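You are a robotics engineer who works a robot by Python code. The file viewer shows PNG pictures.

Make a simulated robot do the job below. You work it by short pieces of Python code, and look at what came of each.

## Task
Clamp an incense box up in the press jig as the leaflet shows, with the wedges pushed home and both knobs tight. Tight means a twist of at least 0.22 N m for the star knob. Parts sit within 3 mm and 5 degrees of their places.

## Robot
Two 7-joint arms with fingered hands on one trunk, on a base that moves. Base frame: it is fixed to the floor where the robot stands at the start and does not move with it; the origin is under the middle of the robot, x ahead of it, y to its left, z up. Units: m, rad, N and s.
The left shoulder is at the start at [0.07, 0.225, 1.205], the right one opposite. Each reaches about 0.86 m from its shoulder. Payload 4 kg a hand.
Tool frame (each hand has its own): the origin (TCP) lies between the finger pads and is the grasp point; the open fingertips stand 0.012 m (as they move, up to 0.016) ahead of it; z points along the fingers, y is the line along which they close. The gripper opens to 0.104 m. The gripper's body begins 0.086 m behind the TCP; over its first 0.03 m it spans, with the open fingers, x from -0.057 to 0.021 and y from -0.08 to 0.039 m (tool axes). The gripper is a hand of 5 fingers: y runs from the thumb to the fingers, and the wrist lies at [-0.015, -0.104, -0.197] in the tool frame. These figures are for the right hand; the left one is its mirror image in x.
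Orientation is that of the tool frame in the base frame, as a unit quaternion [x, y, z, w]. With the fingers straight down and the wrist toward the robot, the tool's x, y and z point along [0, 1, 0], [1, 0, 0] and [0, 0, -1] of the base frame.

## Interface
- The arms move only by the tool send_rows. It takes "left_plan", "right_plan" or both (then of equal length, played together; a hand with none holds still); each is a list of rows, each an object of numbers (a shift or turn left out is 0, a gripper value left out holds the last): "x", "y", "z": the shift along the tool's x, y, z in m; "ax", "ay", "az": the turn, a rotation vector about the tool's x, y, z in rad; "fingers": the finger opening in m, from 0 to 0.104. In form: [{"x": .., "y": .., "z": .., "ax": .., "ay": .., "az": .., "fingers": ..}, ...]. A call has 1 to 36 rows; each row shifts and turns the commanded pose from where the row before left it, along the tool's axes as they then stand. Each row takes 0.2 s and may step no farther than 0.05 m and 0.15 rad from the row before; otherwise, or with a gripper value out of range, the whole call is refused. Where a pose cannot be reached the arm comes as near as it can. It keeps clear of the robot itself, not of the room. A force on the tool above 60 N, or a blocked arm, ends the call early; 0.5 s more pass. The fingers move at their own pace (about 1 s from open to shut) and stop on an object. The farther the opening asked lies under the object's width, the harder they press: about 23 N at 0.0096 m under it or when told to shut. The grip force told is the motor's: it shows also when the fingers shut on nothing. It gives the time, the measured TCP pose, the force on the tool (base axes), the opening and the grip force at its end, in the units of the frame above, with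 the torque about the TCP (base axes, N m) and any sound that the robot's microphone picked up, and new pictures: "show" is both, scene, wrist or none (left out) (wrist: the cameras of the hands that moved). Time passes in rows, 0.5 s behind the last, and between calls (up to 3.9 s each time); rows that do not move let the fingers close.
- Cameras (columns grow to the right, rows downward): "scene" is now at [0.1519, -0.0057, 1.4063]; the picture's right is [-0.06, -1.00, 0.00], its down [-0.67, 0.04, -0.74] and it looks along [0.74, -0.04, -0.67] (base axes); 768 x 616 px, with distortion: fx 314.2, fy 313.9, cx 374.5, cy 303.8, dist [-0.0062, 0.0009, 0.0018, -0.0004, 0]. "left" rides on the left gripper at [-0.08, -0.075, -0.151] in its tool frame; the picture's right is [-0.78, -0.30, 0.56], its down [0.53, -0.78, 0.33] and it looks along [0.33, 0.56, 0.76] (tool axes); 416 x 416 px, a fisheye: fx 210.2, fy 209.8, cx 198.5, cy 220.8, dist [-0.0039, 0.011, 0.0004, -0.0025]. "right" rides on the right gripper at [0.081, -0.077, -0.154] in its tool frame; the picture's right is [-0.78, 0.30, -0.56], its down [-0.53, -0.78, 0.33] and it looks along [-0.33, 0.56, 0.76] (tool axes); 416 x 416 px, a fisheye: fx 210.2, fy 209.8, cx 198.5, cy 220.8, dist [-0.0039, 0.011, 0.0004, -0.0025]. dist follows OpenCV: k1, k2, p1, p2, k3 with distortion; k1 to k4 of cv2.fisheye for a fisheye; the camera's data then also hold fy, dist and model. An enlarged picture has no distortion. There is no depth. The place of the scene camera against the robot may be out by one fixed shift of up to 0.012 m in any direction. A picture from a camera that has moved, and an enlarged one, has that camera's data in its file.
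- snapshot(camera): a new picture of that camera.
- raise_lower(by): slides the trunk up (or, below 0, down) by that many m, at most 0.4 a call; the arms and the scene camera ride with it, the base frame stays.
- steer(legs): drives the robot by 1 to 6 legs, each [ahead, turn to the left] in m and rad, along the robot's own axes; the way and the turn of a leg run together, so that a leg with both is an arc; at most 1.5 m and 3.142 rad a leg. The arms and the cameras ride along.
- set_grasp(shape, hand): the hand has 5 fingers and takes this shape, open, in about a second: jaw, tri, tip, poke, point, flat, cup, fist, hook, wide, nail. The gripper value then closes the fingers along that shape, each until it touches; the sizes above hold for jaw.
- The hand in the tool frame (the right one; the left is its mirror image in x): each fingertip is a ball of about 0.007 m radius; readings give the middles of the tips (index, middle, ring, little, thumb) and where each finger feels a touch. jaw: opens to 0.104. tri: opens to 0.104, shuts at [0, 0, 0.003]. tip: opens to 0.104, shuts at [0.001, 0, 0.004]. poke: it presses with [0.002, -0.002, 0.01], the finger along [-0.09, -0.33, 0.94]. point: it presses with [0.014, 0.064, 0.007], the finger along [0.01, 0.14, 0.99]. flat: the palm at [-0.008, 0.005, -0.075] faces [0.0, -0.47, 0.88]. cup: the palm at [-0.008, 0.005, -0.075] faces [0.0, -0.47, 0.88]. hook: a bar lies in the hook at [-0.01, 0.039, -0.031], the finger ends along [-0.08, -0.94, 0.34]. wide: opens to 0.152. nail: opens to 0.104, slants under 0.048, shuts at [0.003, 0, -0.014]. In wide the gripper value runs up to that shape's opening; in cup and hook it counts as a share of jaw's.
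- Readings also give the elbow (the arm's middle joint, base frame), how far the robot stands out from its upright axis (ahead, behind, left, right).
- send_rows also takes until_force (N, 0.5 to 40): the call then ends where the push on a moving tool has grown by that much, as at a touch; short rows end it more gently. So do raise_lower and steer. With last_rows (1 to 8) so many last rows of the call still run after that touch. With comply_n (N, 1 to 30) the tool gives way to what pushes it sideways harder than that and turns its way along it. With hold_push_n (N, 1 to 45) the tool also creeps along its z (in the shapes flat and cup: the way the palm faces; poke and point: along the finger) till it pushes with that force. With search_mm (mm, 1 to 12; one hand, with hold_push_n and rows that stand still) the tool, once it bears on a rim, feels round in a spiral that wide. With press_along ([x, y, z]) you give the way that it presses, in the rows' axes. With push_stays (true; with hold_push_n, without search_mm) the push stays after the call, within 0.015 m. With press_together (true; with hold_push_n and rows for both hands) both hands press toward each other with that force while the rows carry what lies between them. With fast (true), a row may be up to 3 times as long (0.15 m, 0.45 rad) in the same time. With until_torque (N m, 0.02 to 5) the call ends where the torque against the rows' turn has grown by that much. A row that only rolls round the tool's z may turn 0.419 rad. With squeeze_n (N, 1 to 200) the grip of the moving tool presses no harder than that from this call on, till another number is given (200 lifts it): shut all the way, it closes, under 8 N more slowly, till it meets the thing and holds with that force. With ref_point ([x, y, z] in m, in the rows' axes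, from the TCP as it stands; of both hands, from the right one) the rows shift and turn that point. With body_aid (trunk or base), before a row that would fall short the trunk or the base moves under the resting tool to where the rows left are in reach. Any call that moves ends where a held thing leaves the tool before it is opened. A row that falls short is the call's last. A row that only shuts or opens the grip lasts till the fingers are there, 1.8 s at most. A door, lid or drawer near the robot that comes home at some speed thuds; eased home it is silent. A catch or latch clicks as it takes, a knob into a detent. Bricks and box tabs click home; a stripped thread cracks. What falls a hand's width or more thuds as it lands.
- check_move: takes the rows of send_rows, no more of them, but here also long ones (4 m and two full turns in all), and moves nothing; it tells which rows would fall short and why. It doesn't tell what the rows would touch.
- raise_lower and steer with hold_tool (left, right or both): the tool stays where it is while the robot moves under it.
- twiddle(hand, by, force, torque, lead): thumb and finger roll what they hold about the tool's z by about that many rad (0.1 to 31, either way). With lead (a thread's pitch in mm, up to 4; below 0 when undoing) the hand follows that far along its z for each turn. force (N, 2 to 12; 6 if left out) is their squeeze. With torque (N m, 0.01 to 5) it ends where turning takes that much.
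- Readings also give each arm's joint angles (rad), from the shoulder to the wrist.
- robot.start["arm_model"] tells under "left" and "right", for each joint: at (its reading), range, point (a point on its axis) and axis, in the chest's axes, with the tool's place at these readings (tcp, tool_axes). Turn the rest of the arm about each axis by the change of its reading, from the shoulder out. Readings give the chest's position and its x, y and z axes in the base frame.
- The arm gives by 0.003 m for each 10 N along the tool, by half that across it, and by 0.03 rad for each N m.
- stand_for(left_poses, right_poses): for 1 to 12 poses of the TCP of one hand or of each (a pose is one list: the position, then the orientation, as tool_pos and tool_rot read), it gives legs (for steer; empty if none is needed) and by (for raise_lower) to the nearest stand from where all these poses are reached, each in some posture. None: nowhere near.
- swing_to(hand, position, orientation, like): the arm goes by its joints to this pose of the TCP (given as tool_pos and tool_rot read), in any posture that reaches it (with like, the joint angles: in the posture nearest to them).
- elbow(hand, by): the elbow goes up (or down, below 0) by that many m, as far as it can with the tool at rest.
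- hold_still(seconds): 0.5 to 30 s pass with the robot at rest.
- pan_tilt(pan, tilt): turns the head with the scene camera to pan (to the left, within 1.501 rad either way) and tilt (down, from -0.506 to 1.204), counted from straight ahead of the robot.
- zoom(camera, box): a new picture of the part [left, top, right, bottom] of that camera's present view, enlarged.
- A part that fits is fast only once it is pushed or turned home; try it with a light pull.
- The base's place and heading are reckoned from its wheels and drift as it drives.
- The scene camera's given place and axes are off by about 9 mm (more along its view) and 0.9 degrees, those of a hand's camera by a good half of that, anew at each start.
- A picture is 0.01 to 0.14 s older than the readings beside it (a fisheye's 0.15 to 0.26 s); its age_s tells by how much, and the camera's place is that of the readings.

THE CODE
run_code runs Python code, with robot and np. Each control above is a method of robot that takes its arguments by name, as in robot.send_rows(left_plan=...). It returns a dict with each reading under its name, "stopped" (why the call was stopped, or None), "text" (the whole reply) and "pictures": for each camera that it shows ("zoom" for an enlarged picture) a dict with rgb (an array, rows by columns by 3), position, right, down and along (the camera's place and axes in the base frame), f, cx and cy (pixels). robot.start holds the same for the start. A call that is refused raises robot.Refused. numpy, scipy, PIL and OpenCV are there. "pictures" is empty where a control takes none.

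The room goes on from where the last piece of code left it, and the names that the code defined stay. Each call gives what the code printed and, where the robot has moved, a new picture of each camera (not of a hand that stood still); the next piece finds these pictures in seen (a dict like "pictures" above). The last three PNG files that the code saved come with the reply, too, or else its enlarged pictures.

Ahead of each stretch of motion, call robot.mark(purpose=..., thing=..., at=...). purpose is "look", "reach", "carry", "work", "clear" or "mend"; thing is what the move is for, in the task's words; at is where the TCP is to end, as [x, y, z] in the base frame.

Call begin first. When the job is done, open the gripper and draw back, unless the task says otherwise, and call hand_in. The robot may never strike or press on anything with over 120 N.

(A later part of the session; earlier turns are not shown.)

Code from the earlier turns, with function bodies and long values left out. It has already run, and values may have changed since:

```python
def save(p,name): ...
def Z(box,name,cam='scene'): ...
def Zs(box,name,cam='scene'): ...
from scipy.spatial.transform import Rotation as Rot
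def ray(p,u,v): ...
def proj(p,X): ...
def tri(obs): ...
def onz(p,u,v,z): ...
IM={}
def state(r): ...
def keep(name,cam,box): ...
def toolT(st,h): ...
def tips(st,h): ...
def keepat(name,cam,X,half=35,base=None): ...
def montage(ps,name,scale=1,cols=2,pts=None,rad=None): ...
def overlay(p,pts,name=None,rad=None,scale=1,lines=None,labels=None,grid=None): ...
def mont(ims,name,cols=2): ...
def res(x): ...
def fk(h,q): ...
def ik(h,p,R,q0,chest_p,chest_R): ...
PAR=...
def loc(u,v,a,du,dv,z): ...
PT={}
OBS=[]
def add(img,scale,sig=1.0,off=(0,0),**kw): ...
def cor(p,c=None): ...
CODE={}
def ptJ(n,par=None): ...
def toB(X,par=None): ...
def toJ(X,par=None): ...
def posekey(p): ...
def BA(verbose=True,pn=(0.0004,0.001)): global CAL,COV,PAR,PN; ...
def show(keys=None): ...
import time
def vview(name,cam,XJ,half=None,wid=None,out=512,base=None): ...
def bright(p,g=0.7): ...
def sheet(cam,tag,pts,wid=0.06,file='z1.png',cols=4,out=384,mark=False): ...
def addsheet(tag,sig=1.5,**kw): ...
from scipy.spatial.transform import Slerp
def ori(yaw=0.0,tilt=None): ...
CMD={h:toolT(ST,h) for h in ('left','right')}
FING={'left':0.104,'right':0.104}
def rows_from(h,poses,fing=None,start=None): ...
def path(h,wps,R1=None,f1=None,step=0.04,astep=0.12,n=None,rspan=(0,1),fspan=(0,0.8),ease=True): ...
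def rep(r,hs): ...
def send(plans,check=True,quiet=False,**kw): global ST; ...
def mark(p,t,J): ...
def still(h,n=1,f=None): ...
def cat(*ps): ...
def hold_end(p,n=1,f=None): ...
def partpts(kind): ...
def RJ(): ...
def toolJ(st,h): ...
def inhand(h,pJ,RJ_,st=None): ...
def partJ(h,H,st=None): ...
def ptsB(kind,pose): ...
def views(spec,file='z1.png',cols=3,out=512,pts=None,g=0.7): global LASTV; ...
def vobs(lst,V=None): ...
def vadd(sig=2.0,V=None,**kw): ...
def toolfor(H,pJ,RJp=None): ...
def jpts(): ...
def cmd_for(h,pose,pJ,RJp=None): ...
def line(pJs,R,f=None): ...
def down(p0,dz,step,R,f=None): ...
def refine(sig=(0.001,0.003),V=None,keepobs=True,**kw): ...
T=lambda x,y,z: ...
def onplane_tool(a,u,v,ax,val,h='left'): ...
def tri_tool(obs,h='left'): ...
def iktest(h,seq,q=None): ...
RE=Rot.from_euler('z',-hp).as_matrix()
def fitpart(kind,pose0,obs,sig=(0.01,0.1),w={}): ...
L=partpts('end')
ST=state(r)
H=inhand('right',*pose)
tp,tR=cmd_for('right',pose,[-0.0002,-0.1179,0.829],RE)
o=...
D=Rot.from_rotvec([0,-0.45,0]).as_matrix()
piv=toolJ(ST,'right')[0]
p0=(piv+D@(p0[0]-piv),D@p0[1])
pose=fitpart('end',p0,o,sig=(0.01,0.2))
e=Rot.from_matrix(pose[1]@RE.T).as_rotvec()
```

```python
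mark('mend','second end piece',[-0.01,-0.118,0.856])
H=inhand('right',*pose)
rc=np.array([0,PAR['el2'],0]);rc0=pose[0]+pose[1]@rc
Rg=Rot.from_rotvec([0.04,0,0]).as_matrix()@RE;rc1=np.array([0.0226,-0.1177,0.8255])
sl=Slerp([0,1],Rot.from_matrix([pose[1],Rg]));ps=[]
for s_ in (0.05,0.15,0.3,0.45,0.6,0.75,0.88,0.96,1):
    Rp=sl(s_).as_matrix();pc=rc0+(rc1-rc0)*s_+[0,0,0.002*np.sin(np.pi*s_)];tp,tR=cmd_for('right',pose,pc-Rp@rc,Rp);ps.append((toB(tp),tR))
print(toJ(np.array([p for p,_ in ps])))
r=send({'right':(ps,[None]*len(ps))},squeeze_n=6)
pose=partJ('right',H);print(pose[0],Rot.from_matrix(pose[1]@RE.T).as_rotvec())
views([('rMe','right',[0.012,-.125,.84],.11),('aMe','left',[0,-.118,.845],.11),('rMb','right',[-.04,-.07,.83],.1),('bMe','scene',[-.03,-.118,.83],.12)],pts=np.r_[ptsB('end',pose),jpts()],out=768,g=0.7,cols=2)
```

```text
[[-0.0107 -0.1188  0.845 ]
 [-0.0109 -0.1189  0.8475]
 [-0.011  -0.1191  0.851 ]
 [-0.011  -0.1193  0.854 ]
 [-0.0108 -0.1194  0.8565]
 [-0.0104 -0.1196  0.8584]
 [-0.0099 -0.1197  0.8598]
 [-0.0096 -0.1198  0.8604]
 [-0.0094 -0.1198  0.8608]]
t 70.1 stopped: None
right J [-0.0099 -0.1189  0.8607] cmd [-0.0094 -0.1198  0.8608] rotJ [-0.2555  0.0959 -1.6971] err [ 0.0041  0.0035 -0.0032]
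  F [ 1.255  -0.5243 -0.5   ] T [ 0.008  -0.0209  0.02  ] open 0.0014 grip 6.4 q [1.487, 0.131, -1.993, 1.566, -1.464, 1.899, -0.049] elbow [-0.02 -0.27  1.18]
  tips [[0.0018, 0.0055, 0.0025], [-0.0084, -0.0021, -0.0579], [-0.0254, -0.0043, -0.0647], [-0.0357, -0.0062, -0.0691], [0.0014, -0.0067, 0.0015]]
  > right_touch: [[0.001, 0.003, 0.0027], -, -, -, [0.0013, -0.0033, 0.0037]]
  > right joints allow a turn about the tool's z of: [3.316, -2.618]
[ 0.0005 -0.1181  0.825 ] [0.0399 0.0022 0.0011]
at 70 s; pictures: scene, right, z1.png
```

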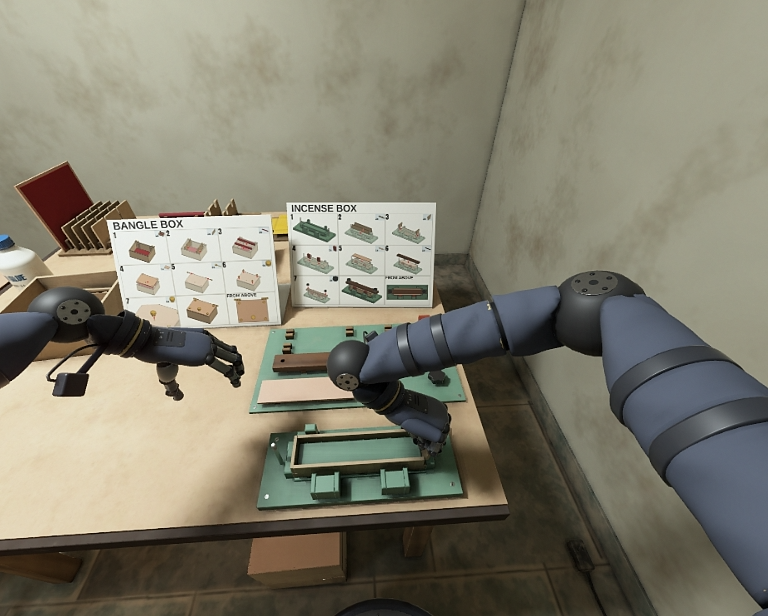

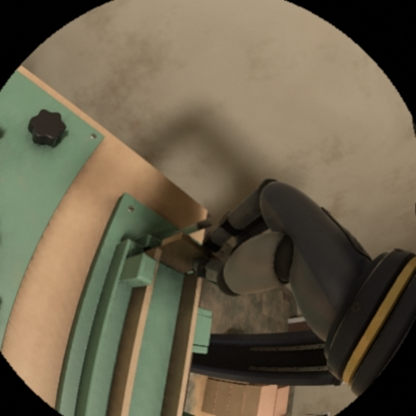

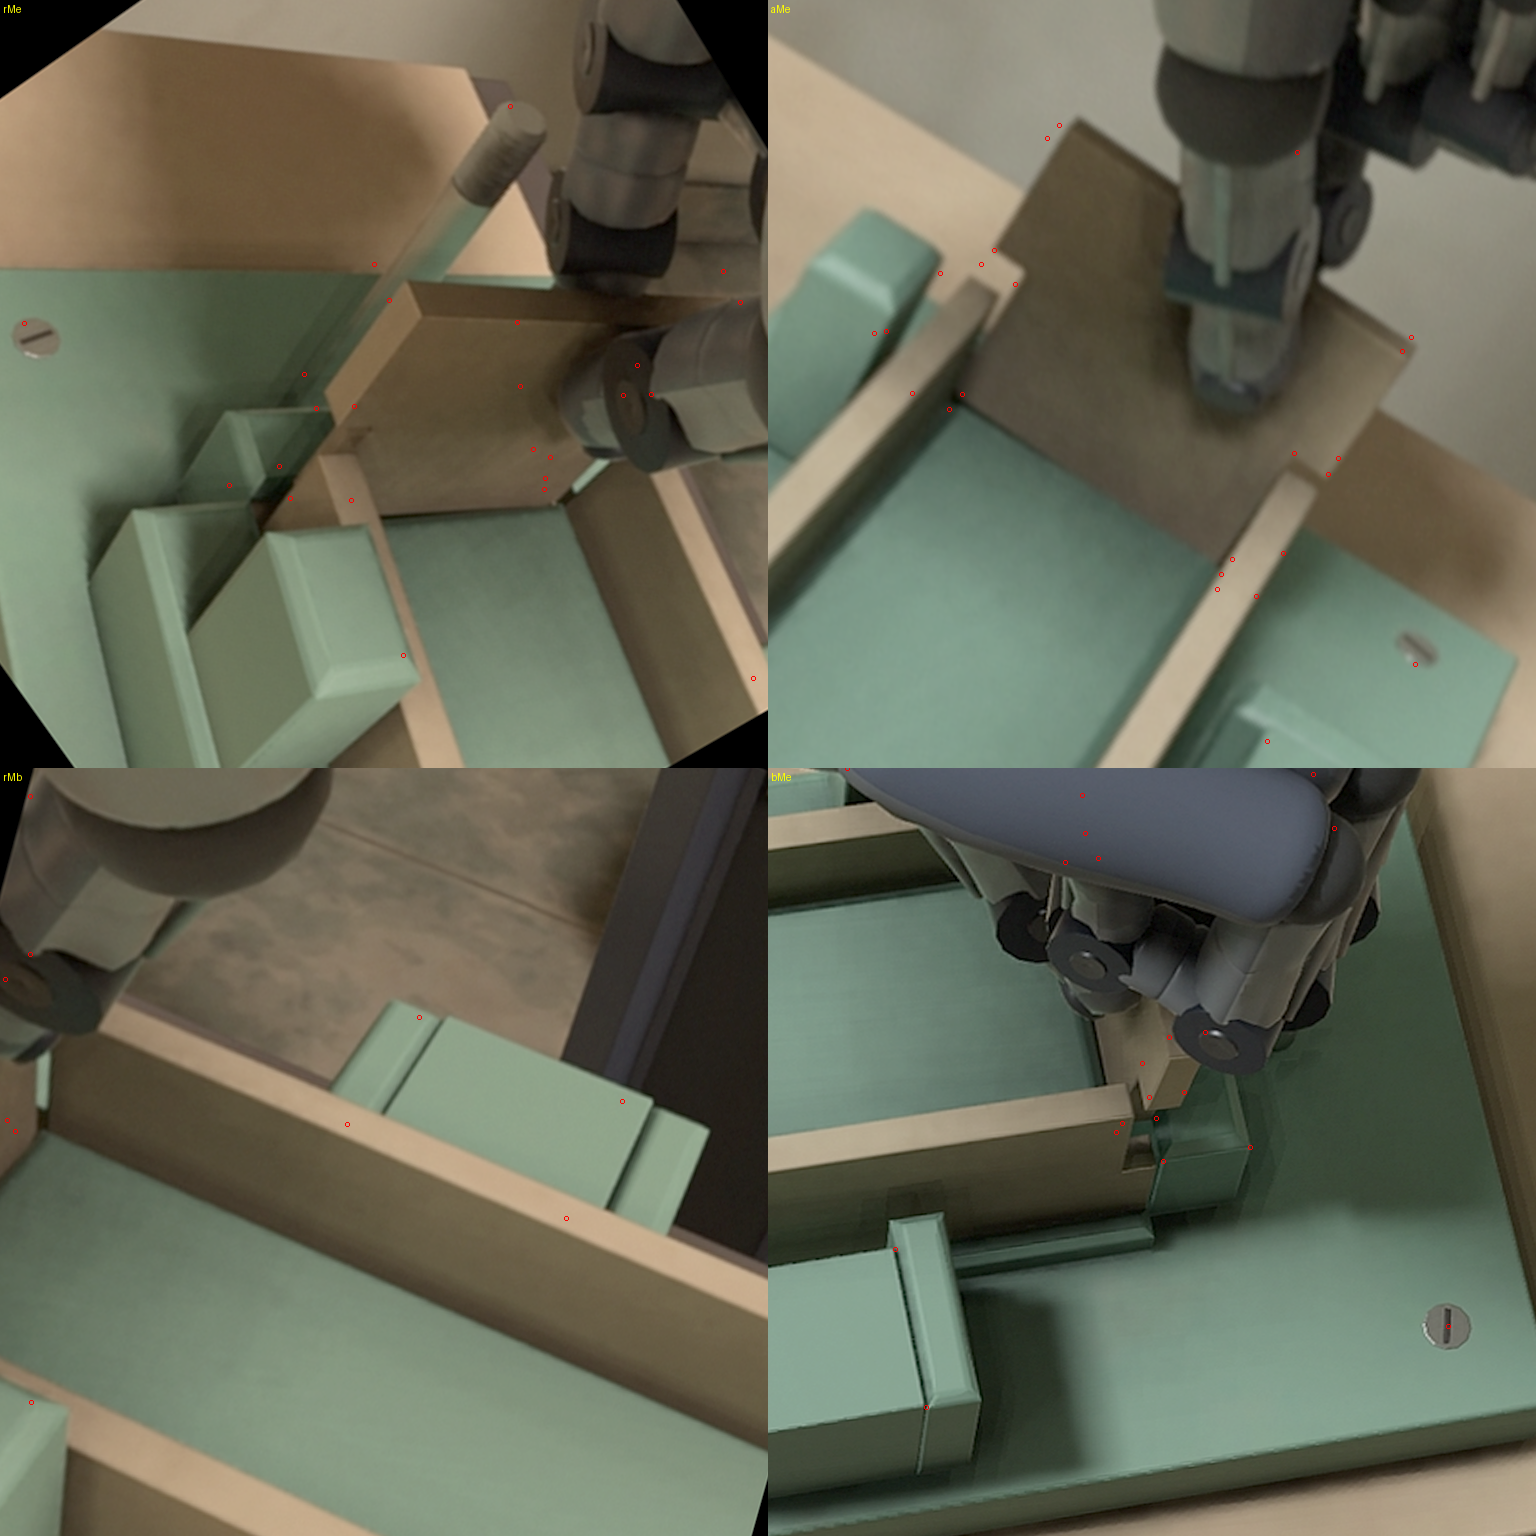

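```python
PT['rsFR']='rsu-st,rsv,zb+sh';PT['rsBR']='rsu+st,rsv,zb+sh';PAR.update(rsu=0.0265,rsv=-0.1148);CODE.clear()
vadd(scBR=(36,338),rodR=(521,117),piR=(421,679),rsFR=(354,455),rsBR=(319,456),wFoR=(444,1018),wFiR=(653,1100))
vadd(scFR=(1417,649),poR=(942,257),piR=(878,316),bFR=(1517,660))
vadd(scFR=(1447,1326),eoR=(1249,1148),eiR=(1163,1160),wRoR=(893,1249),wFoR=(925,1408))
V=LASTV;t=time.time();BA(pn=(0.0008,0.002));print(time.time()-t);show('x0 y0 th zb zt zc zr rv cu fu0 eu ev0 cv rsu rsv w1u w1v w2u w2v w1z k1u k1v k2u k2v kz plu plv plz bau bav baz')
zt_=PAR['zb']+PAR['sh']
o=vobs([('FL',423,316),('BL',408,282),('mL',337,428),('nL',325,393),('iL',373,431),('bR',558,503),('FL',1069,131),('BL',1079,117),('mL',996,252),('iL',1023,274),('FR',1408,361),('BR',1418,346),('mR',1143,1110),('nR',1180,1104)])
for a in LASTV[0]: IM[a]['pk']=posekey(IM[a])
pose=fitpart('end',partJ('right',H),o,sig=(0.01,0.1));e=Rot.from_matrix(pose[1]@RE.T).as_rotvec();print(e,inhand('right',*pose))
L=partpts('end');print({k:(pose[0]+pose[1]@L[k]).round(4) for k in L})
cs=cor(IM['bMe']);print('front side top',[toJ(onz(cs,u-768,v-768,zt_)) for u,v in ((1130,1117),(1127,1085))])
mont([overlay(cor(bright(IM[a])),np.r_[ptsB('end',pose),jpts()]) for a in ('rMe','aMe','bMe')],'z2.png',2)
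```

```text
cost 634.0 n 1372
[[-0.0156 -0.0066  0.0003  0.0105 -0.0018  0.0039]
 [ 0.0015  0.0022 -0.0172 -0.0038 -0.0014  0.0011]
 [-0.0041  0.0028  0.0002  0.0064  0.0027 -0.0017]]
[[0.0009 0.0008 0.0007 0.0013 0.0015 0.0014]
 [0.0004 0.0004 0.0005 0.0011 0.0011 0.0011]
 [0.0005 0.0005 0.0006 0.0016 0.0015 0.0014]]
big: [('R0', 'tsFL', [-1.7, 2.3]), ('a6d', 'eiR', [-0.6, -6.0]), ('a8L', 'rodL', [2.3, 1.4]), ('a8c', 'bFL', [-2.8, -1.4]), ('a8e', 'wFoR', [-2.7, 0.3]), ('a9L', 'bFL', [-0.6, -2.5]), ('aAL', 'wRoL', [4.0, 1.4]), ('aAL', 'wFoL', [-2.6, 1.4]), ('aDb', 'wRiL', [-4.1, -3.0]), ('aDe', 'wRoL', [-1.5, 5.7]), ('aEa', 'wRoL', [-2.3, 1.7]), ('aEa', 'wRiL', [2.0, 3.0]), ('aEa', 'wFiL', [3.2, 1.0]), ('aEe', 'eoL', [-2.5, -1.1]), ('aEe', 'eiL', [-1.6, -2.5]), ('aJe', 'scFR', [-1.6, 2.6]), ('aJe', 'piR', [7.3, -1.5]), ('aKe', 'scFR', [44.6, 1.9]), ('aKe', 'poR', [-2.3, -40.8]), ('aKe', 'piR', [2.0, -35.1]), ('aKe', 'rodR', [41.5, -48.8]), ('aKe', 'bFR', [59.1, -2.3]), ('aKe', 'scFR', [-16.4, 28.9]), ('aKe', 'poR', [-11.3, 31.2]), ('aKe', 'piR', [-4.0, 32.9]), ('aMe', 'scFR', [-2.3, 0.8]), ('aMe', 'piR', [8.2, -0.1]), ('c5R', 'rodR', [2.3, -0.1]), ('c6R', 'rodR', [4.7, -0.6]), ('c6R', 'poR', [-3.9, 0.9]), ('l0f', 'tip(mm)', [-0.3, -1.4]), ('l0t', 'tip(mm)', [-1.8, -3.7]), ('l1rodL', 'rodL', [0.6, -2.2]), ('l2f', 'tip(mm)', [1.6, 0.5]), ('l2f', 'tip(mm)', [-1.8, 1.3]), ('l2plBR', 'plBR', [-2.5, 0.3]), ('l2w2FL', 'w2FL', [-1.1, -3.2]), ('l2w2FL', 'w2FR', [2.9, -0.5]), ('r0f', 'tip(mm)', [-0.5, 1.8]), ('r0f', 'tip(mm)', [0.1, 1.9]), ('rJb', 'wFiR', [2.9, 0.4]), ('rJe', 'rodR', [-1.7, 2.5]), ('rKe', 'scBR', [-21.6, -2.2]), ('rKe', 'bBR', [-29.8, -8.2]), ('rKe', 'rodR', [40.1, -45.6]), ('rKe', 'poR', [12.4, 2.2]), ('rKe', 'piR', [10.7, 18.9]), ('rKe', 'rsFR', [8.2, -4.1]), ('rKe',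 'rsBR', [1.6, -3.7]), ('rKe', 'bBR', [3.2, 1.8]), ('rKe', 'rodR', [-2.9, 5.4]), ('rKe', 'poR', [-1.6, -2.8]), ('rKe', 'piR', [-3.3, -3.1]), ('rKe', 'rsFR', [-2.8, 3.9]), ('rKe', 'rsBR', [-6.4, 5.3]), ('rMb', 'wFiR', [-3.4, 1.6]), ('rMe', 'rodR', [2.0, 3.5]), ('s0c', 'bFL', [0.2, -2.9]), ('s0hl', 'tip(mm)', [-1.0, -1.2])]
128.6608922481537
{'x0': 0.7515, 'y0': 0.077, 'th': 0.0966, 'zb': 0.7981, 'zt': 0.7882, 'zc': 0.8234, 'zr': 0.8735, 'rv': 0.1482, 'cu': 0.0235, 'fu0': 0.0301, 'eu': 0.0289, 'ev0': 0.121, 'cv': 0.1143, 'rsu': 0.0267, 'rsv': -0.1145, 'w1u': 0.2854, 'w1v': -0.1802, 'w2u': 0.3355, 'w2v': -0.1802, 'w1z': 0.8381, 'k1u': 0.1672, 'k1v': -0.0528, 'k2u': 0.1724, 'k2v': -0.1826, 'kz': 0.8109, 'plu': 0.1552, 'plv': 0.1001, 'plz': 0.8055, 'bau': 0.2285, 'bav': 0.0302, 'baz': 0.8179}
part [ 0.0002 -0.1172  0.8241] rot [ 0.0799  0.0079 -1.5718] shift [-0.0001  0.0012 -0.0009  0.0161 -0.048  -0.0045] sd [0.0002 0.0003 0.0002 0.0109 0.005  0.007 ]
 res [-0.5  0.4 -0.8 -0.4  1.5 -0.5  1.1 -0.3  2.2 -2.2 -1.   0.6 -2.  -0.2 -1.5  0.4 -2.2  0.2 -0.3  0.3 -0.1 -0.3 -0.5 -0.   0.5  0.5 -0.3  1. ]
[ 0.0559 -0.0458 -0.0017] (array([ 0.0173, -0.0074,  0.033 ]), array([[ 0.1545,  0.9569, -0.246 ],
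       [ 0.9783, -0.1133,  0.1735],
       [ 0.1382, -0.2675, -0.9536]]))
{'FL': array([ 0.027 , -0.1171,  0.8711]), 'BL': array([ 0.027 , -0.1225,  0.8708]), 'mL': array([ 0.028 , -0.1158,  0.8487]), 'nL': array([ 0.028 , -0.1213,  0.8484]), 'iL': array([ 0.0223, -0.1158,  0.8485]), 'bL': array([ 0.0234, -0.1145,  0.8254]), 'cL': array([ 0.0233, -0.12  ,  0.825 ]), 'FR': array([-0.0308, -0.1169,  0.8684]), 'BR': array([-0.0308, -0.1224,  0.8681]), 'mR': array([-0.0298, -0.1157,  0.8461]), 'nR': array([-0.0298, -0.1211,  0.8458]), 'iR': array([-0.0241, -0.1157,  0.8464]), 'bR': array([-0.023 , -0.1144,  0.8232]), 'cR': array([-0.023 , -0.1198,  0.8229])}
front side top [array([-0.0293, -0.1137,  0.8437]), array([-0.024 , -0.1143,  0.8437])]
at 70 s; pictures: z2.png
```

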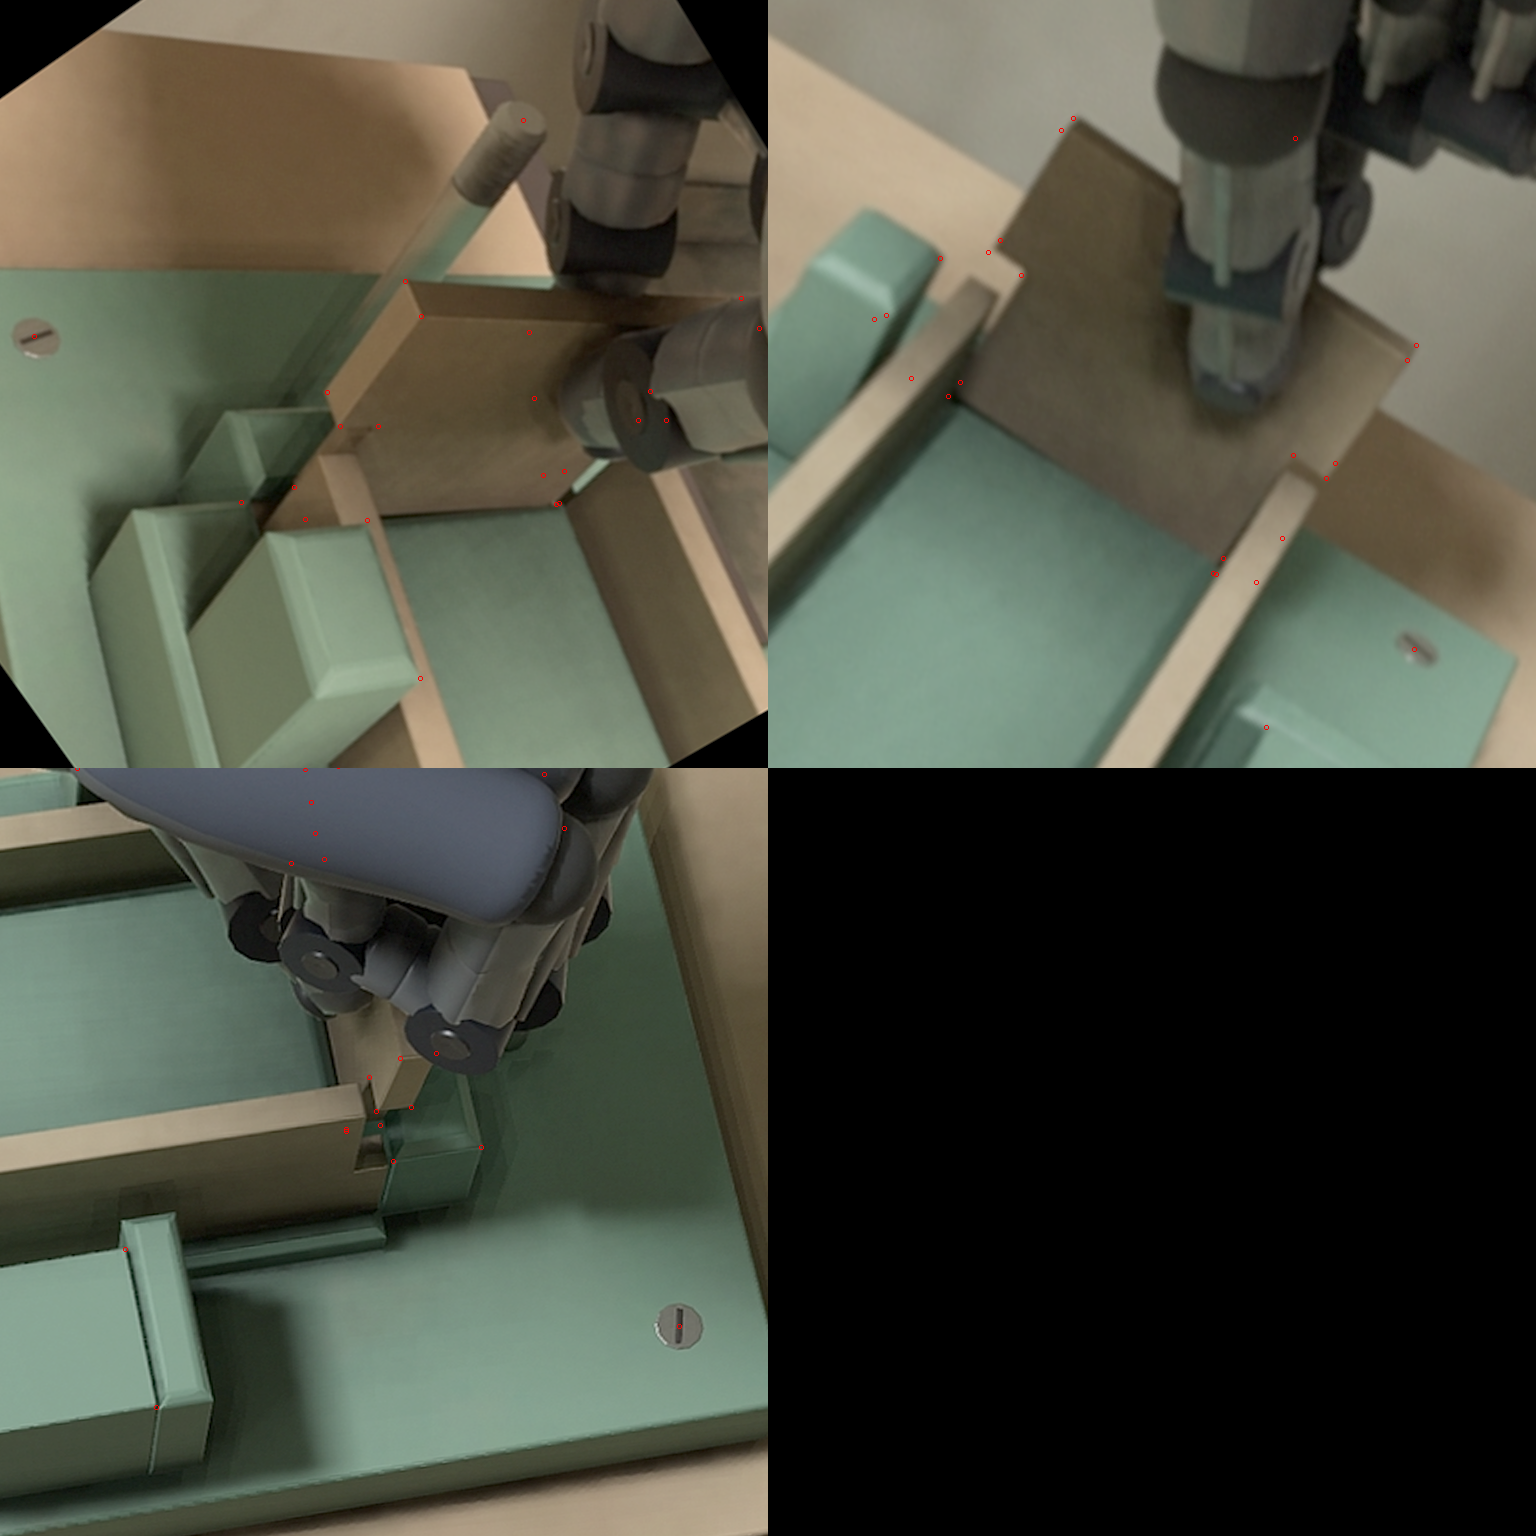

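```python
OBS[:]=[x for x in OBS if x[0] not in('rKe','aKe')]
H=inhand('right',*pose)
tp,tR=cmd_for('right',pose,[-0.0003,-0.1177,0.8235],Rot.from_rotvec([0.045,0.005,0]).as_matrix()@RE)
r=send({'right':cat(path('right',[tp],tR,n=2),down(tp,0.008,0.002,tR))},until_force=4)
pose=partJ('right',H);print(pose[0],Rot.from_matrix(pose[1]@RE.T).as_rotvec())
views([('rNe','right',[0.012,-.125,.84],.11),('aNe','left',[0,-.118,.845],.11),('bNe','scene',[-.03,-.118,.83],.12)],pts=np.r_[ptsB('end',pose),jpts()],out=640,g=0.7,cols=3)
```

```text
t 71.7 stopped: None
right J [-0.0093 -0.1196  0.8531] cmd [-0.0081 -0.1203  0.8526] rotJ [-0.3043  0.1191 -1.6846] err [ 0.0028 -0.0006  0.001 ]
  F [ 0.3692 -0.3372  0.4   ] T [ 0.009  -0.0109  0.    ] open 0.0014 grip 6.2 q [1.503, 0.089, -2.066, 1.504, -1.41, 1.859, -0.115] elbow [-0.01 -0.26  1.18]
  tips [[0.0018, 0.0055, 0.0025], [-0.0084, -0.0021, -0.0579], [-0.0254, -0.0043, -0.0647], [-0.0357, -0.0062, -0.0691], [0.0014, -0.0067, 0.0015]]
  > right_touch: [[0.0011, 0.0035, 0.0027], -, -, -, [0.0015, -0.0018, 0.0027]]
  > right joints allow a turn about the tool's z of: [3.316, -2.618]
[-0.0008 -0.1179  0.8161] [0.0439 0.0011 0.0045]
at 72 s; pictures: scene, right, z1.png
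```

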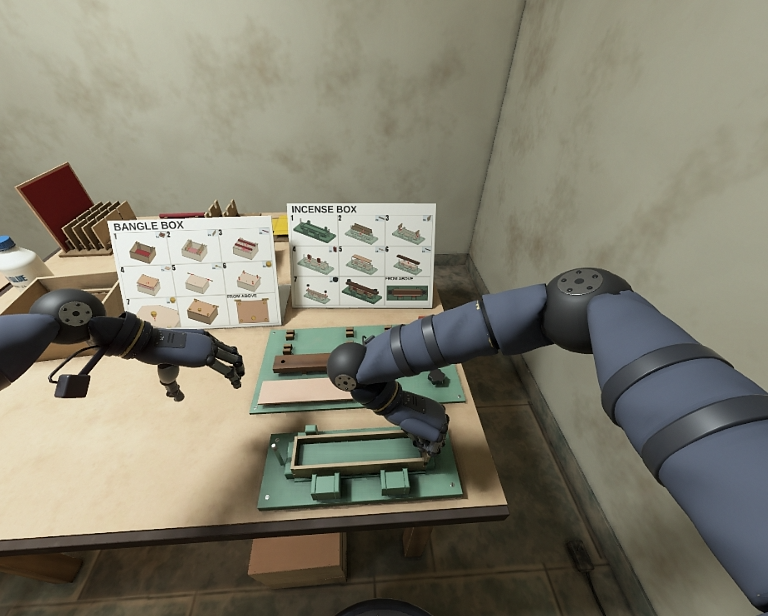

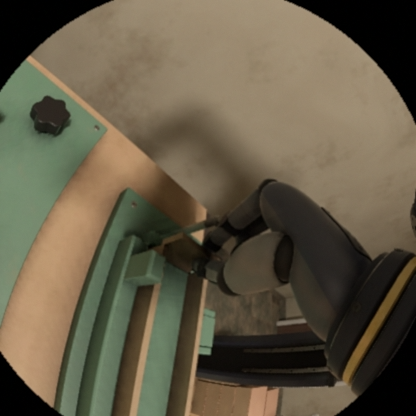

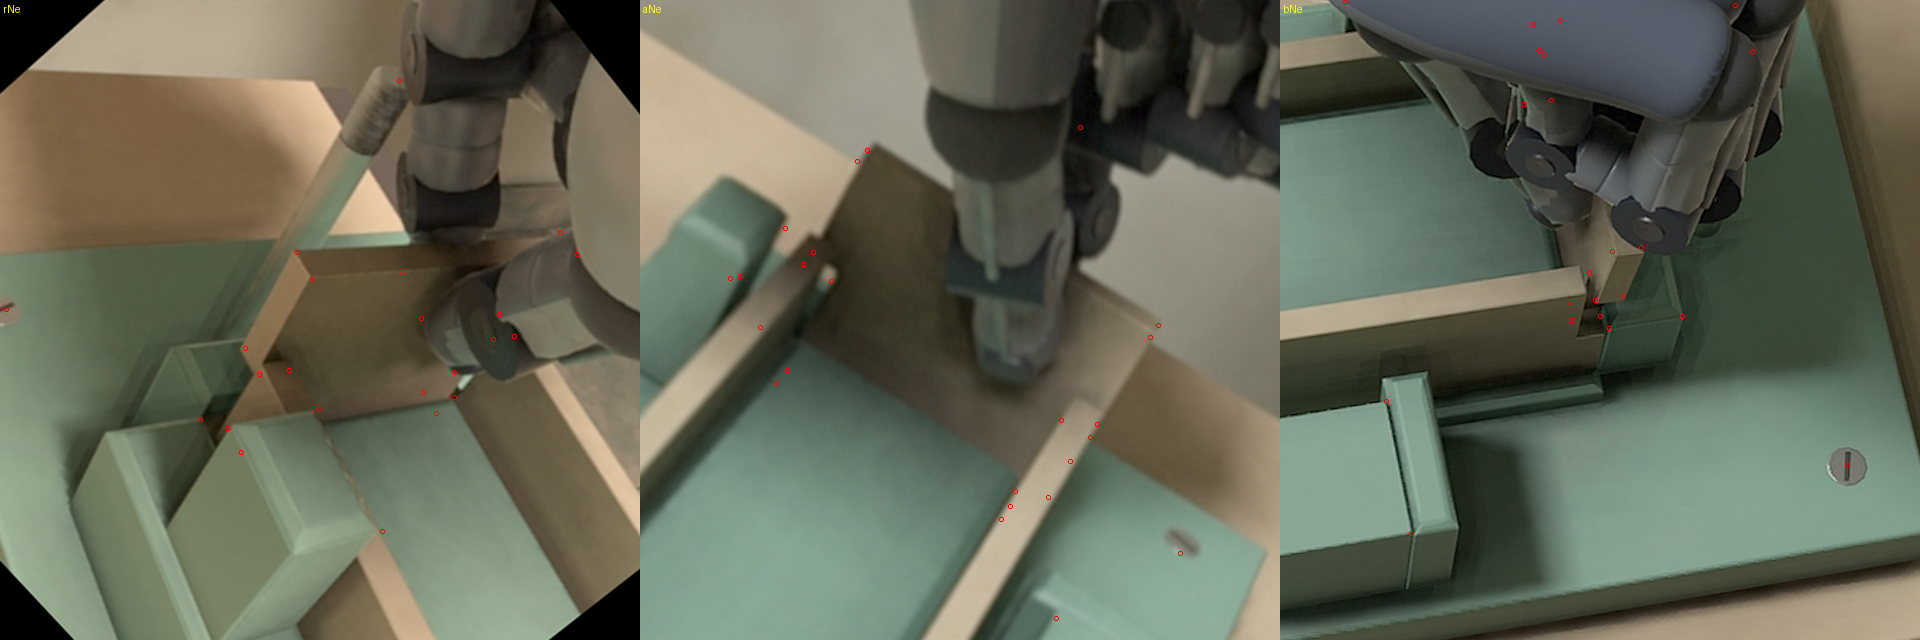

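```python
c=toJ(CMD['right'][0])
r=send({'right':cat(line([c+[0,0,-0.002]],CMD['right'][1]),line([c+[0,0,-0.002]],CMD['right'][1],0.011),line([c+[0,0,-0.002]],CMD['right'][1]))})
pose=(np.array([0,-0.1177,PAR['zb']]),RE)
views([('rOe','right',[0.012,-.125,.84],.11),('aOe','left',[0,-.118,.845],.11),('bOe','scene',[-.03,-.118,.83],.12)],pts=np.r_[ptsB('end',pose),jpts()],out=640,g=0.7,cols=3)
```

```text
t 73.4 stopped: None
right J [-0.0088 -0.1185  0.8528] cmd [-0.0081 -0.1203  0.8506] rotJ [-0.306   0.1176 -1.6845] err [ 0.0008 -0.0004  0.0013]
  F [0.145  4.6075 1.1   ] T [-0.1262 -0.0581  0.03  ] open 0.0102 grip 0.0 q [1.501, 0.084, -2.066, 1.497, -1.412, 1.859, -0.117] elbow [-0.02 -0.26  1.18]
  tips [[0.0009, 0.008, 0.0028], [-0.0084, -0.0021, -0.0579], [-0.0254, -0.0043, -0.0647], [-0.0357, -0.0062, -0.0691], [-0.0001, -0.0112, 0.0018]]
  > right_touch: [[0.006, 0.028, -0.0216], -, -, -, -]
  > right joints allow a turn about the tool's z of: [3.316, -2.618]
at 73 s; pictures: scene, right, z1.png
```

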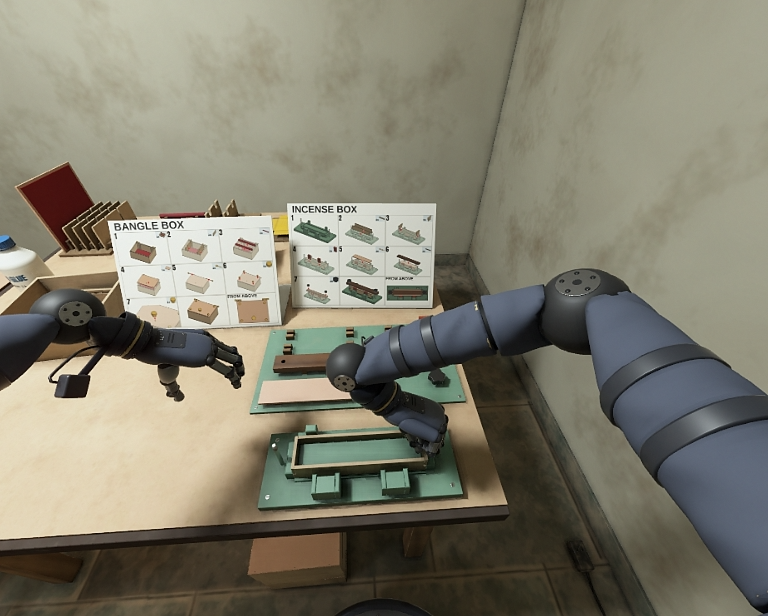

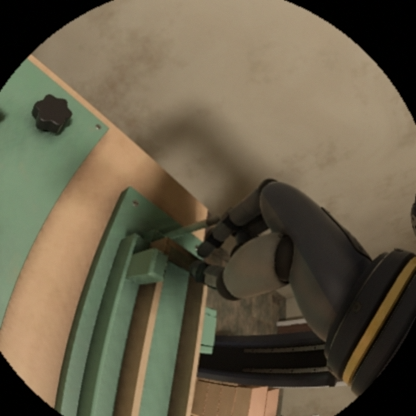

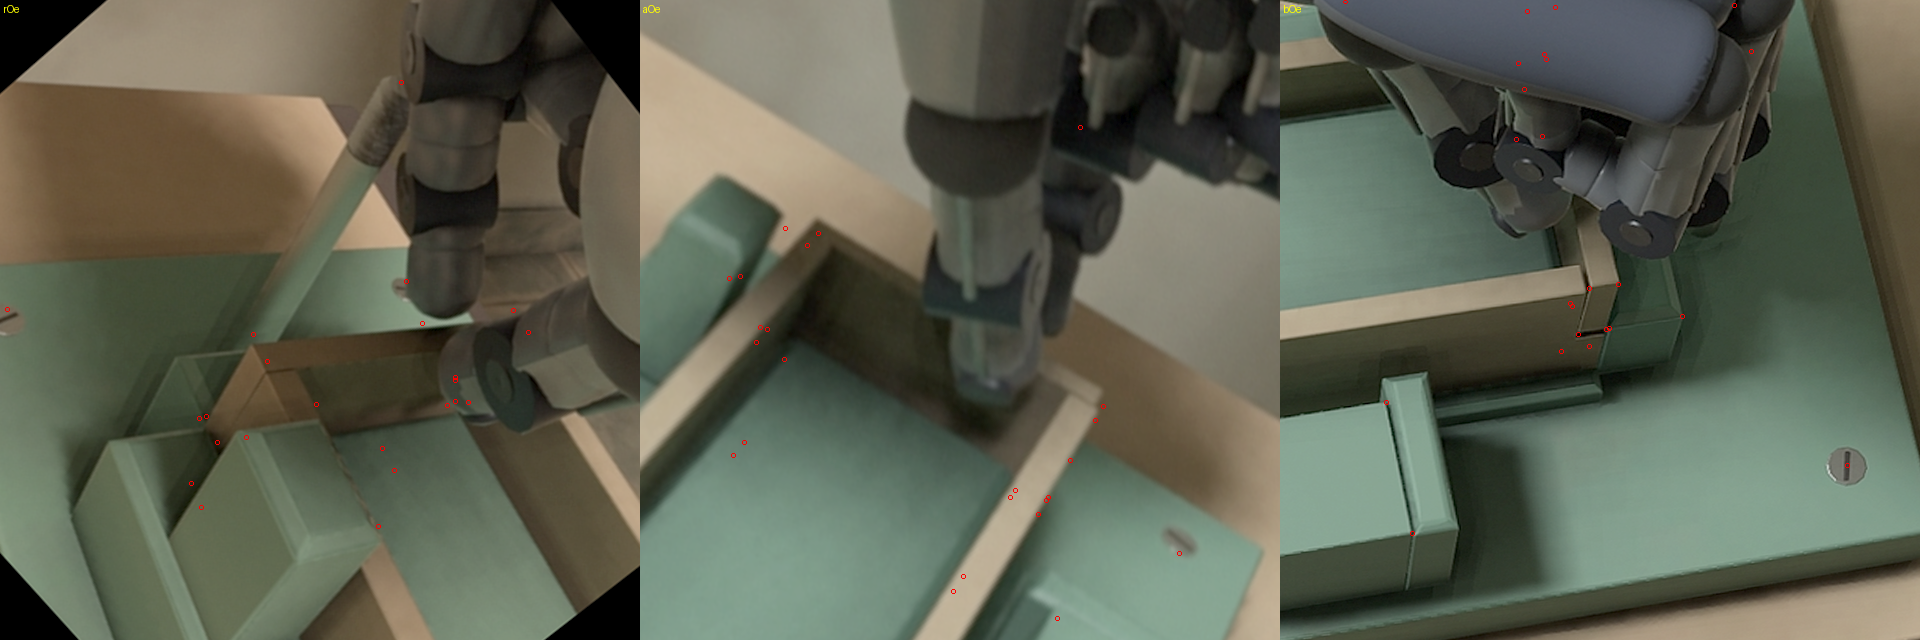

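```python
c=toJ(CMD['right'][0])
mark('clear','second end piece',c+[0.03,0,0.06])
r=send({'right':path('right',[c+[-0.001,0.006,0.012],c+[0.003,0.008,0.035],c+[0.035,0,0.065]],ori(-1.45),step=0.025,rspan=(0.4,1))},quiet=True)
mark('reach','first wedge',[0.286,-0.178,0.836])
r=robot.set_grasp(shape='tri',hand='right');ST=state(r);print(r['right_fingertips'],r['right_opening']);FING['right']=r['right_opening']
r=send({'right':path('right',[[0.17,-0.155,0.915],[0.275,-0.176,0.89],[0.2862,-0.178,0.862]],ori(0),0.032,astep=0.14,rspan=(0,0.9))})
tr=tips(ST,'right')
WP=[n+s for n in ('w1F','w1B','w2F','w2B') for s in 'LR']
views([('rPw','right',[.29,-.175,.83],.11),('bPw','scene',[.286,-.18,.84],.11),('bPj','scene',[-.02,0.06,.83],.17)],pts=np.r_[toB(np.array([ptJ(n) for n in WP])),tr[[0,1,4]]],out=640,g=0.7)
```

```text
[[0.0087, 0.0567, 0.0035], [-0.0094, 0.0531, 0.0048], [-0.0248, -0.0069, -0.055], [-0.0363, -0.0077, -0.0614], [-0.0001, -0.0578, 0.0019]] 0.1003
t 79.7 stopped: None
right J [ 0.2864 -0.1772  0.8616] cmd [ 0.2862 -0.178   0.862 ] rotJ [-0.0012  0.0043  0.001 ] err [-0.0012  0.0043  0.001 ]
  F [ 1.0756 -0.3052 -0.2   ] T [-0.0289  0.0128  0.    ] open 0.0322 grip 0.1 q [1.613, 0.389, -2.166, 1.215, -2.014, 0.672, -1.922] elbow [-0.03 -0.36  1.21]
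  tips [[0.0096, 0.0242, 0.0041], [-0.0089, 0.0229, 0.0035], [-0.0248, -0.0069, -0.055], [-0.0363, -0.0077, -0.0614], [0.0, -0.0239, 0.0029]]
  > right joints allow a turn about the tool's z of: [1.396, -0.349]
at 80 s; pictures: scene, right, z1.png
```

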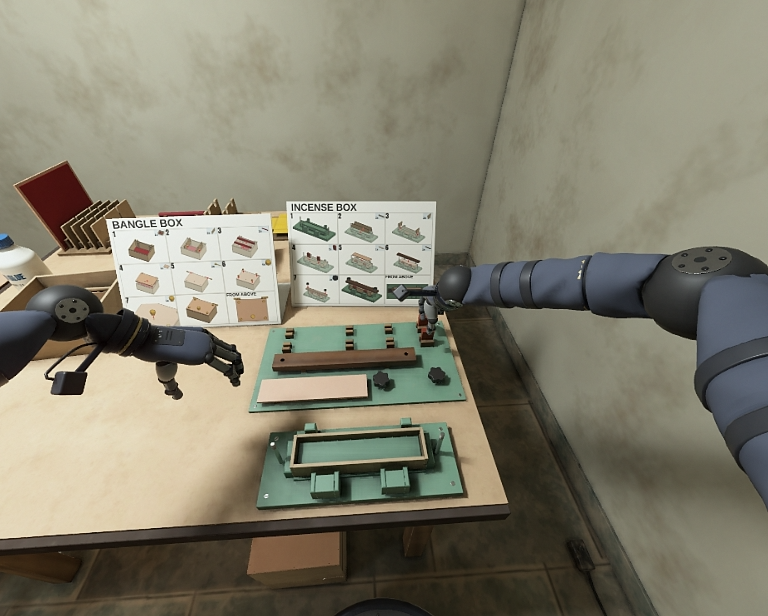

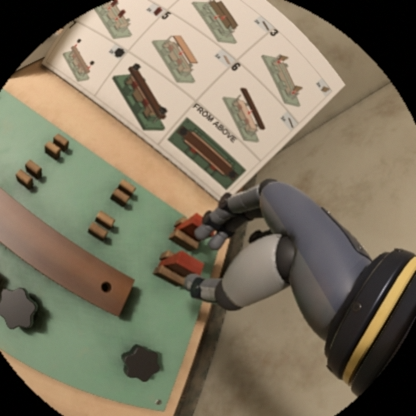

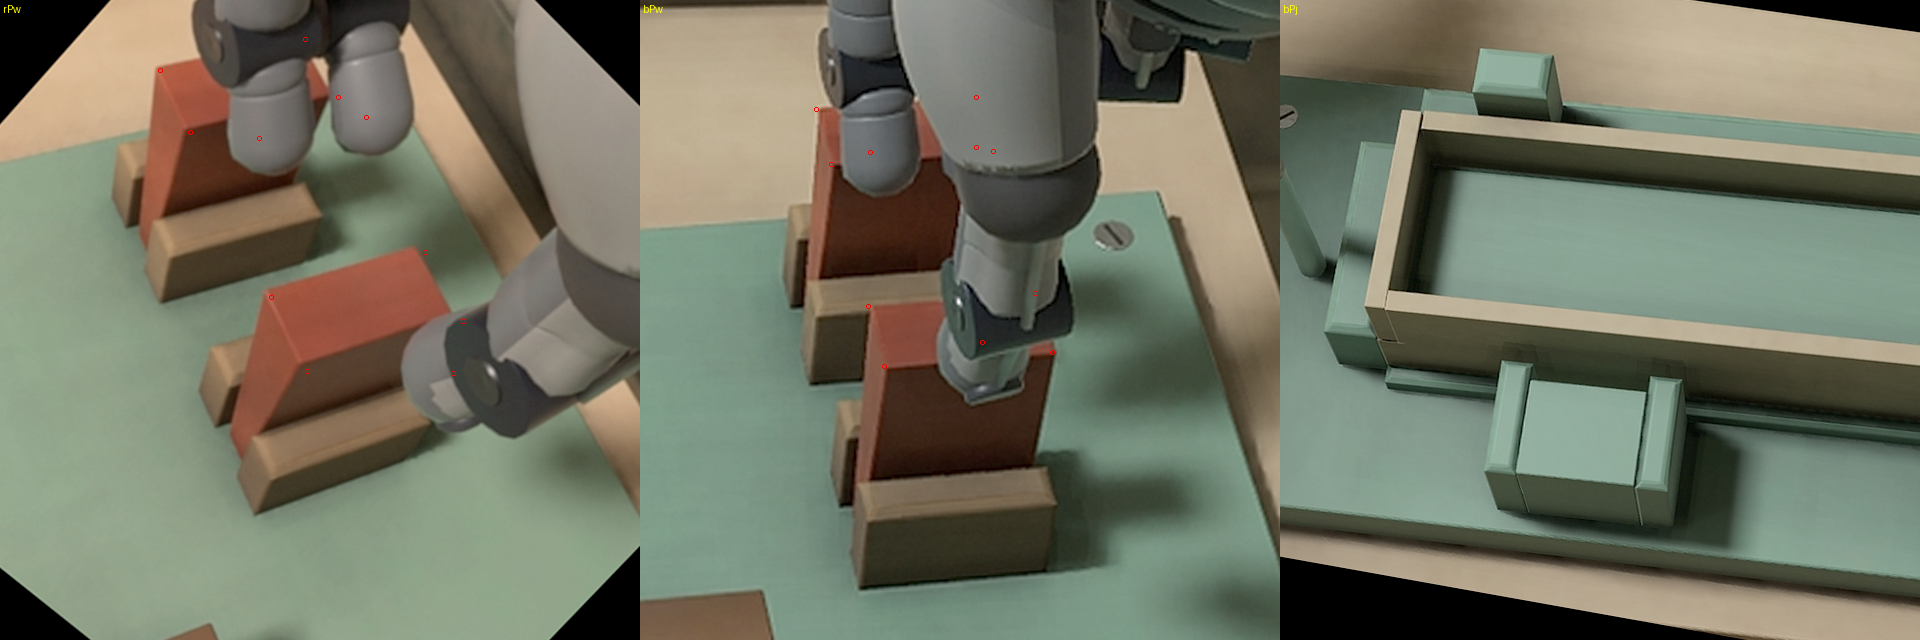

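```python
_pp=partpts
def partpts(kind):
    if kind!='wedge': return _pp(kind)
    d={};h=PAR['w1z']-PAR['zt']
    for s,g in (('L',1),('R',-1)): d.update({'F'+s:(-PAR['wt'],g*PAR['wl'],h),'B'+s:(PAR['wt'],g*PAR['wl'],h),'b'+s:(-0.0031,g*PAR['wl'],0),'c'+s:(0.0031,g*PAR['wl'],0)})
    return {k:np.array(v) for k,v in d.items()}
p=path('right',[[0.2862,-0.1802,0.836]],None,0.025,step=0.014)
r=send({'right':hold_end(p,1,0.0)},squeeze_n=10)
H=inhand('right',np.array([PAR['w1u'],PAR['w1v'],PAR['zt']]),np.eye(3));print(H)
assert 0.008<r['right_opening']<0.016
mark('carry','first wedge',[-0.036,0.06,0.858])
RW=Rot.from_rotvec([0,-0.06,0]).as_matrix()
c=toJ(CMD['right'][0]);tp,tR=toolfor(H,[-0.0365,0.0602,0.852],RW);print(tp)
r=send({'right':line([c+[0,0,0.007],c+[0,0,0.02]],CMD['right'][1])},quiet=True)
r=send({'right':path('right',[c+[-0.004,0.002,0.04],[0.21,-0.115,0.905],[0.04,0.01,0.925],[tp[0]+0.003,tp[1]-0.003,0.915],tp],tR,step=0.04)})
pose=partJ('right',H);print(pose[0])
views([('rQw','right',[-.036,.06,.862],.11),('aQw','left',[-.036,.06,.862],.11),('bQw','scene',[-.036,.06,.85],.12),('rQa','right',[-.03,.14,.82],.11),('aQa','left',[-.02,.14,.83],.12),('rQb','right',[-.04,-.06,.83],.1)],pts=np.r_[ptsB('wedge',pose),jpts()],out=640,g=0.7)
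```

```text
t 81.5 stopped: None
right J [ 0.286  -0.1776  0.8352] cmd [ 0.2862 -0.1802  0.836 ] rotJ [-0.0013  0.0015 -0.0004] err [-0.0013  0.0015 -0.0004]
  F [-1.4417 -0.3626  0.    ] T [-0.0119 -0.0189 -0.01  ] open 0.0087 grip 9.6 q [1.559, 0.374, -2.173, 1.171, -2.054, 0.639, -1.895] elbow [-0.03 -0.35  1.19]
  tips [[0.0089, 0.0116, 0.0045], [-0.0089, 0.0114, 0.004], [-0.0243, -0.0072, -0.0563], [-0.0367, -0.0075, -0.0622], [-0.0003, -0.0129, 0.0028]]
  > right_touch: [[0.0091, 0.0059, 0.0038], [-0.0085, 0.0069, 0.0036], -, -, [0.0005, -0.0081, 0.0028]]
  > right joints allow a turn about the tool's z of: [1.222, -0.349]
(array([-0.0025, -0.0005,  0.047 ]), array([[ 0.0003,  1.    , -0.0013],
       [ 1.    , -0.0004, -0.0015],
       [-0.0015, -0.0013, -1.    ]]))
[-0.0387  0.0628  0.899 ]
t 85.7 stopped: None
right J [-0.0401  0.0644  0.9006] cmd [-0.0387  0.0628  0.899 ] rotJ [-0.0015 -0.0608  0.0025] err [-0.0003 -0.0023  0.0029]
  F [ 1.0146  0.1026 -0.3   ] T [0.001 0.01  0.   ] open 0.0069 grip 10.1 q [1.524, -0.056, -1.932, 2.039, -2.365, 1.679, -0.953] elbow [-0.01 -0.21  1.18]
  tips [[0.0089, 0.0116, 0.0045], [-0.0093, 0.0107, 0.0047], [-0.0246, -0.0034, -0.0657], [-0.0375, -0.0058, -0.0718], [-0.0003, -0.0129, 0.0028]]
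  > right_touch: [[0.009, 0.0073, 0.0039], [-0.009, 0.0063, 0.004], -, -, [0.0001, -0.0076, 0.0031]]
  > right joints allow a turn about the tool's z of: [4.538, -2.443]
[-0.0377  0.0618  0.8536]
at 86 s; pictures: scene, right, z1.png
```

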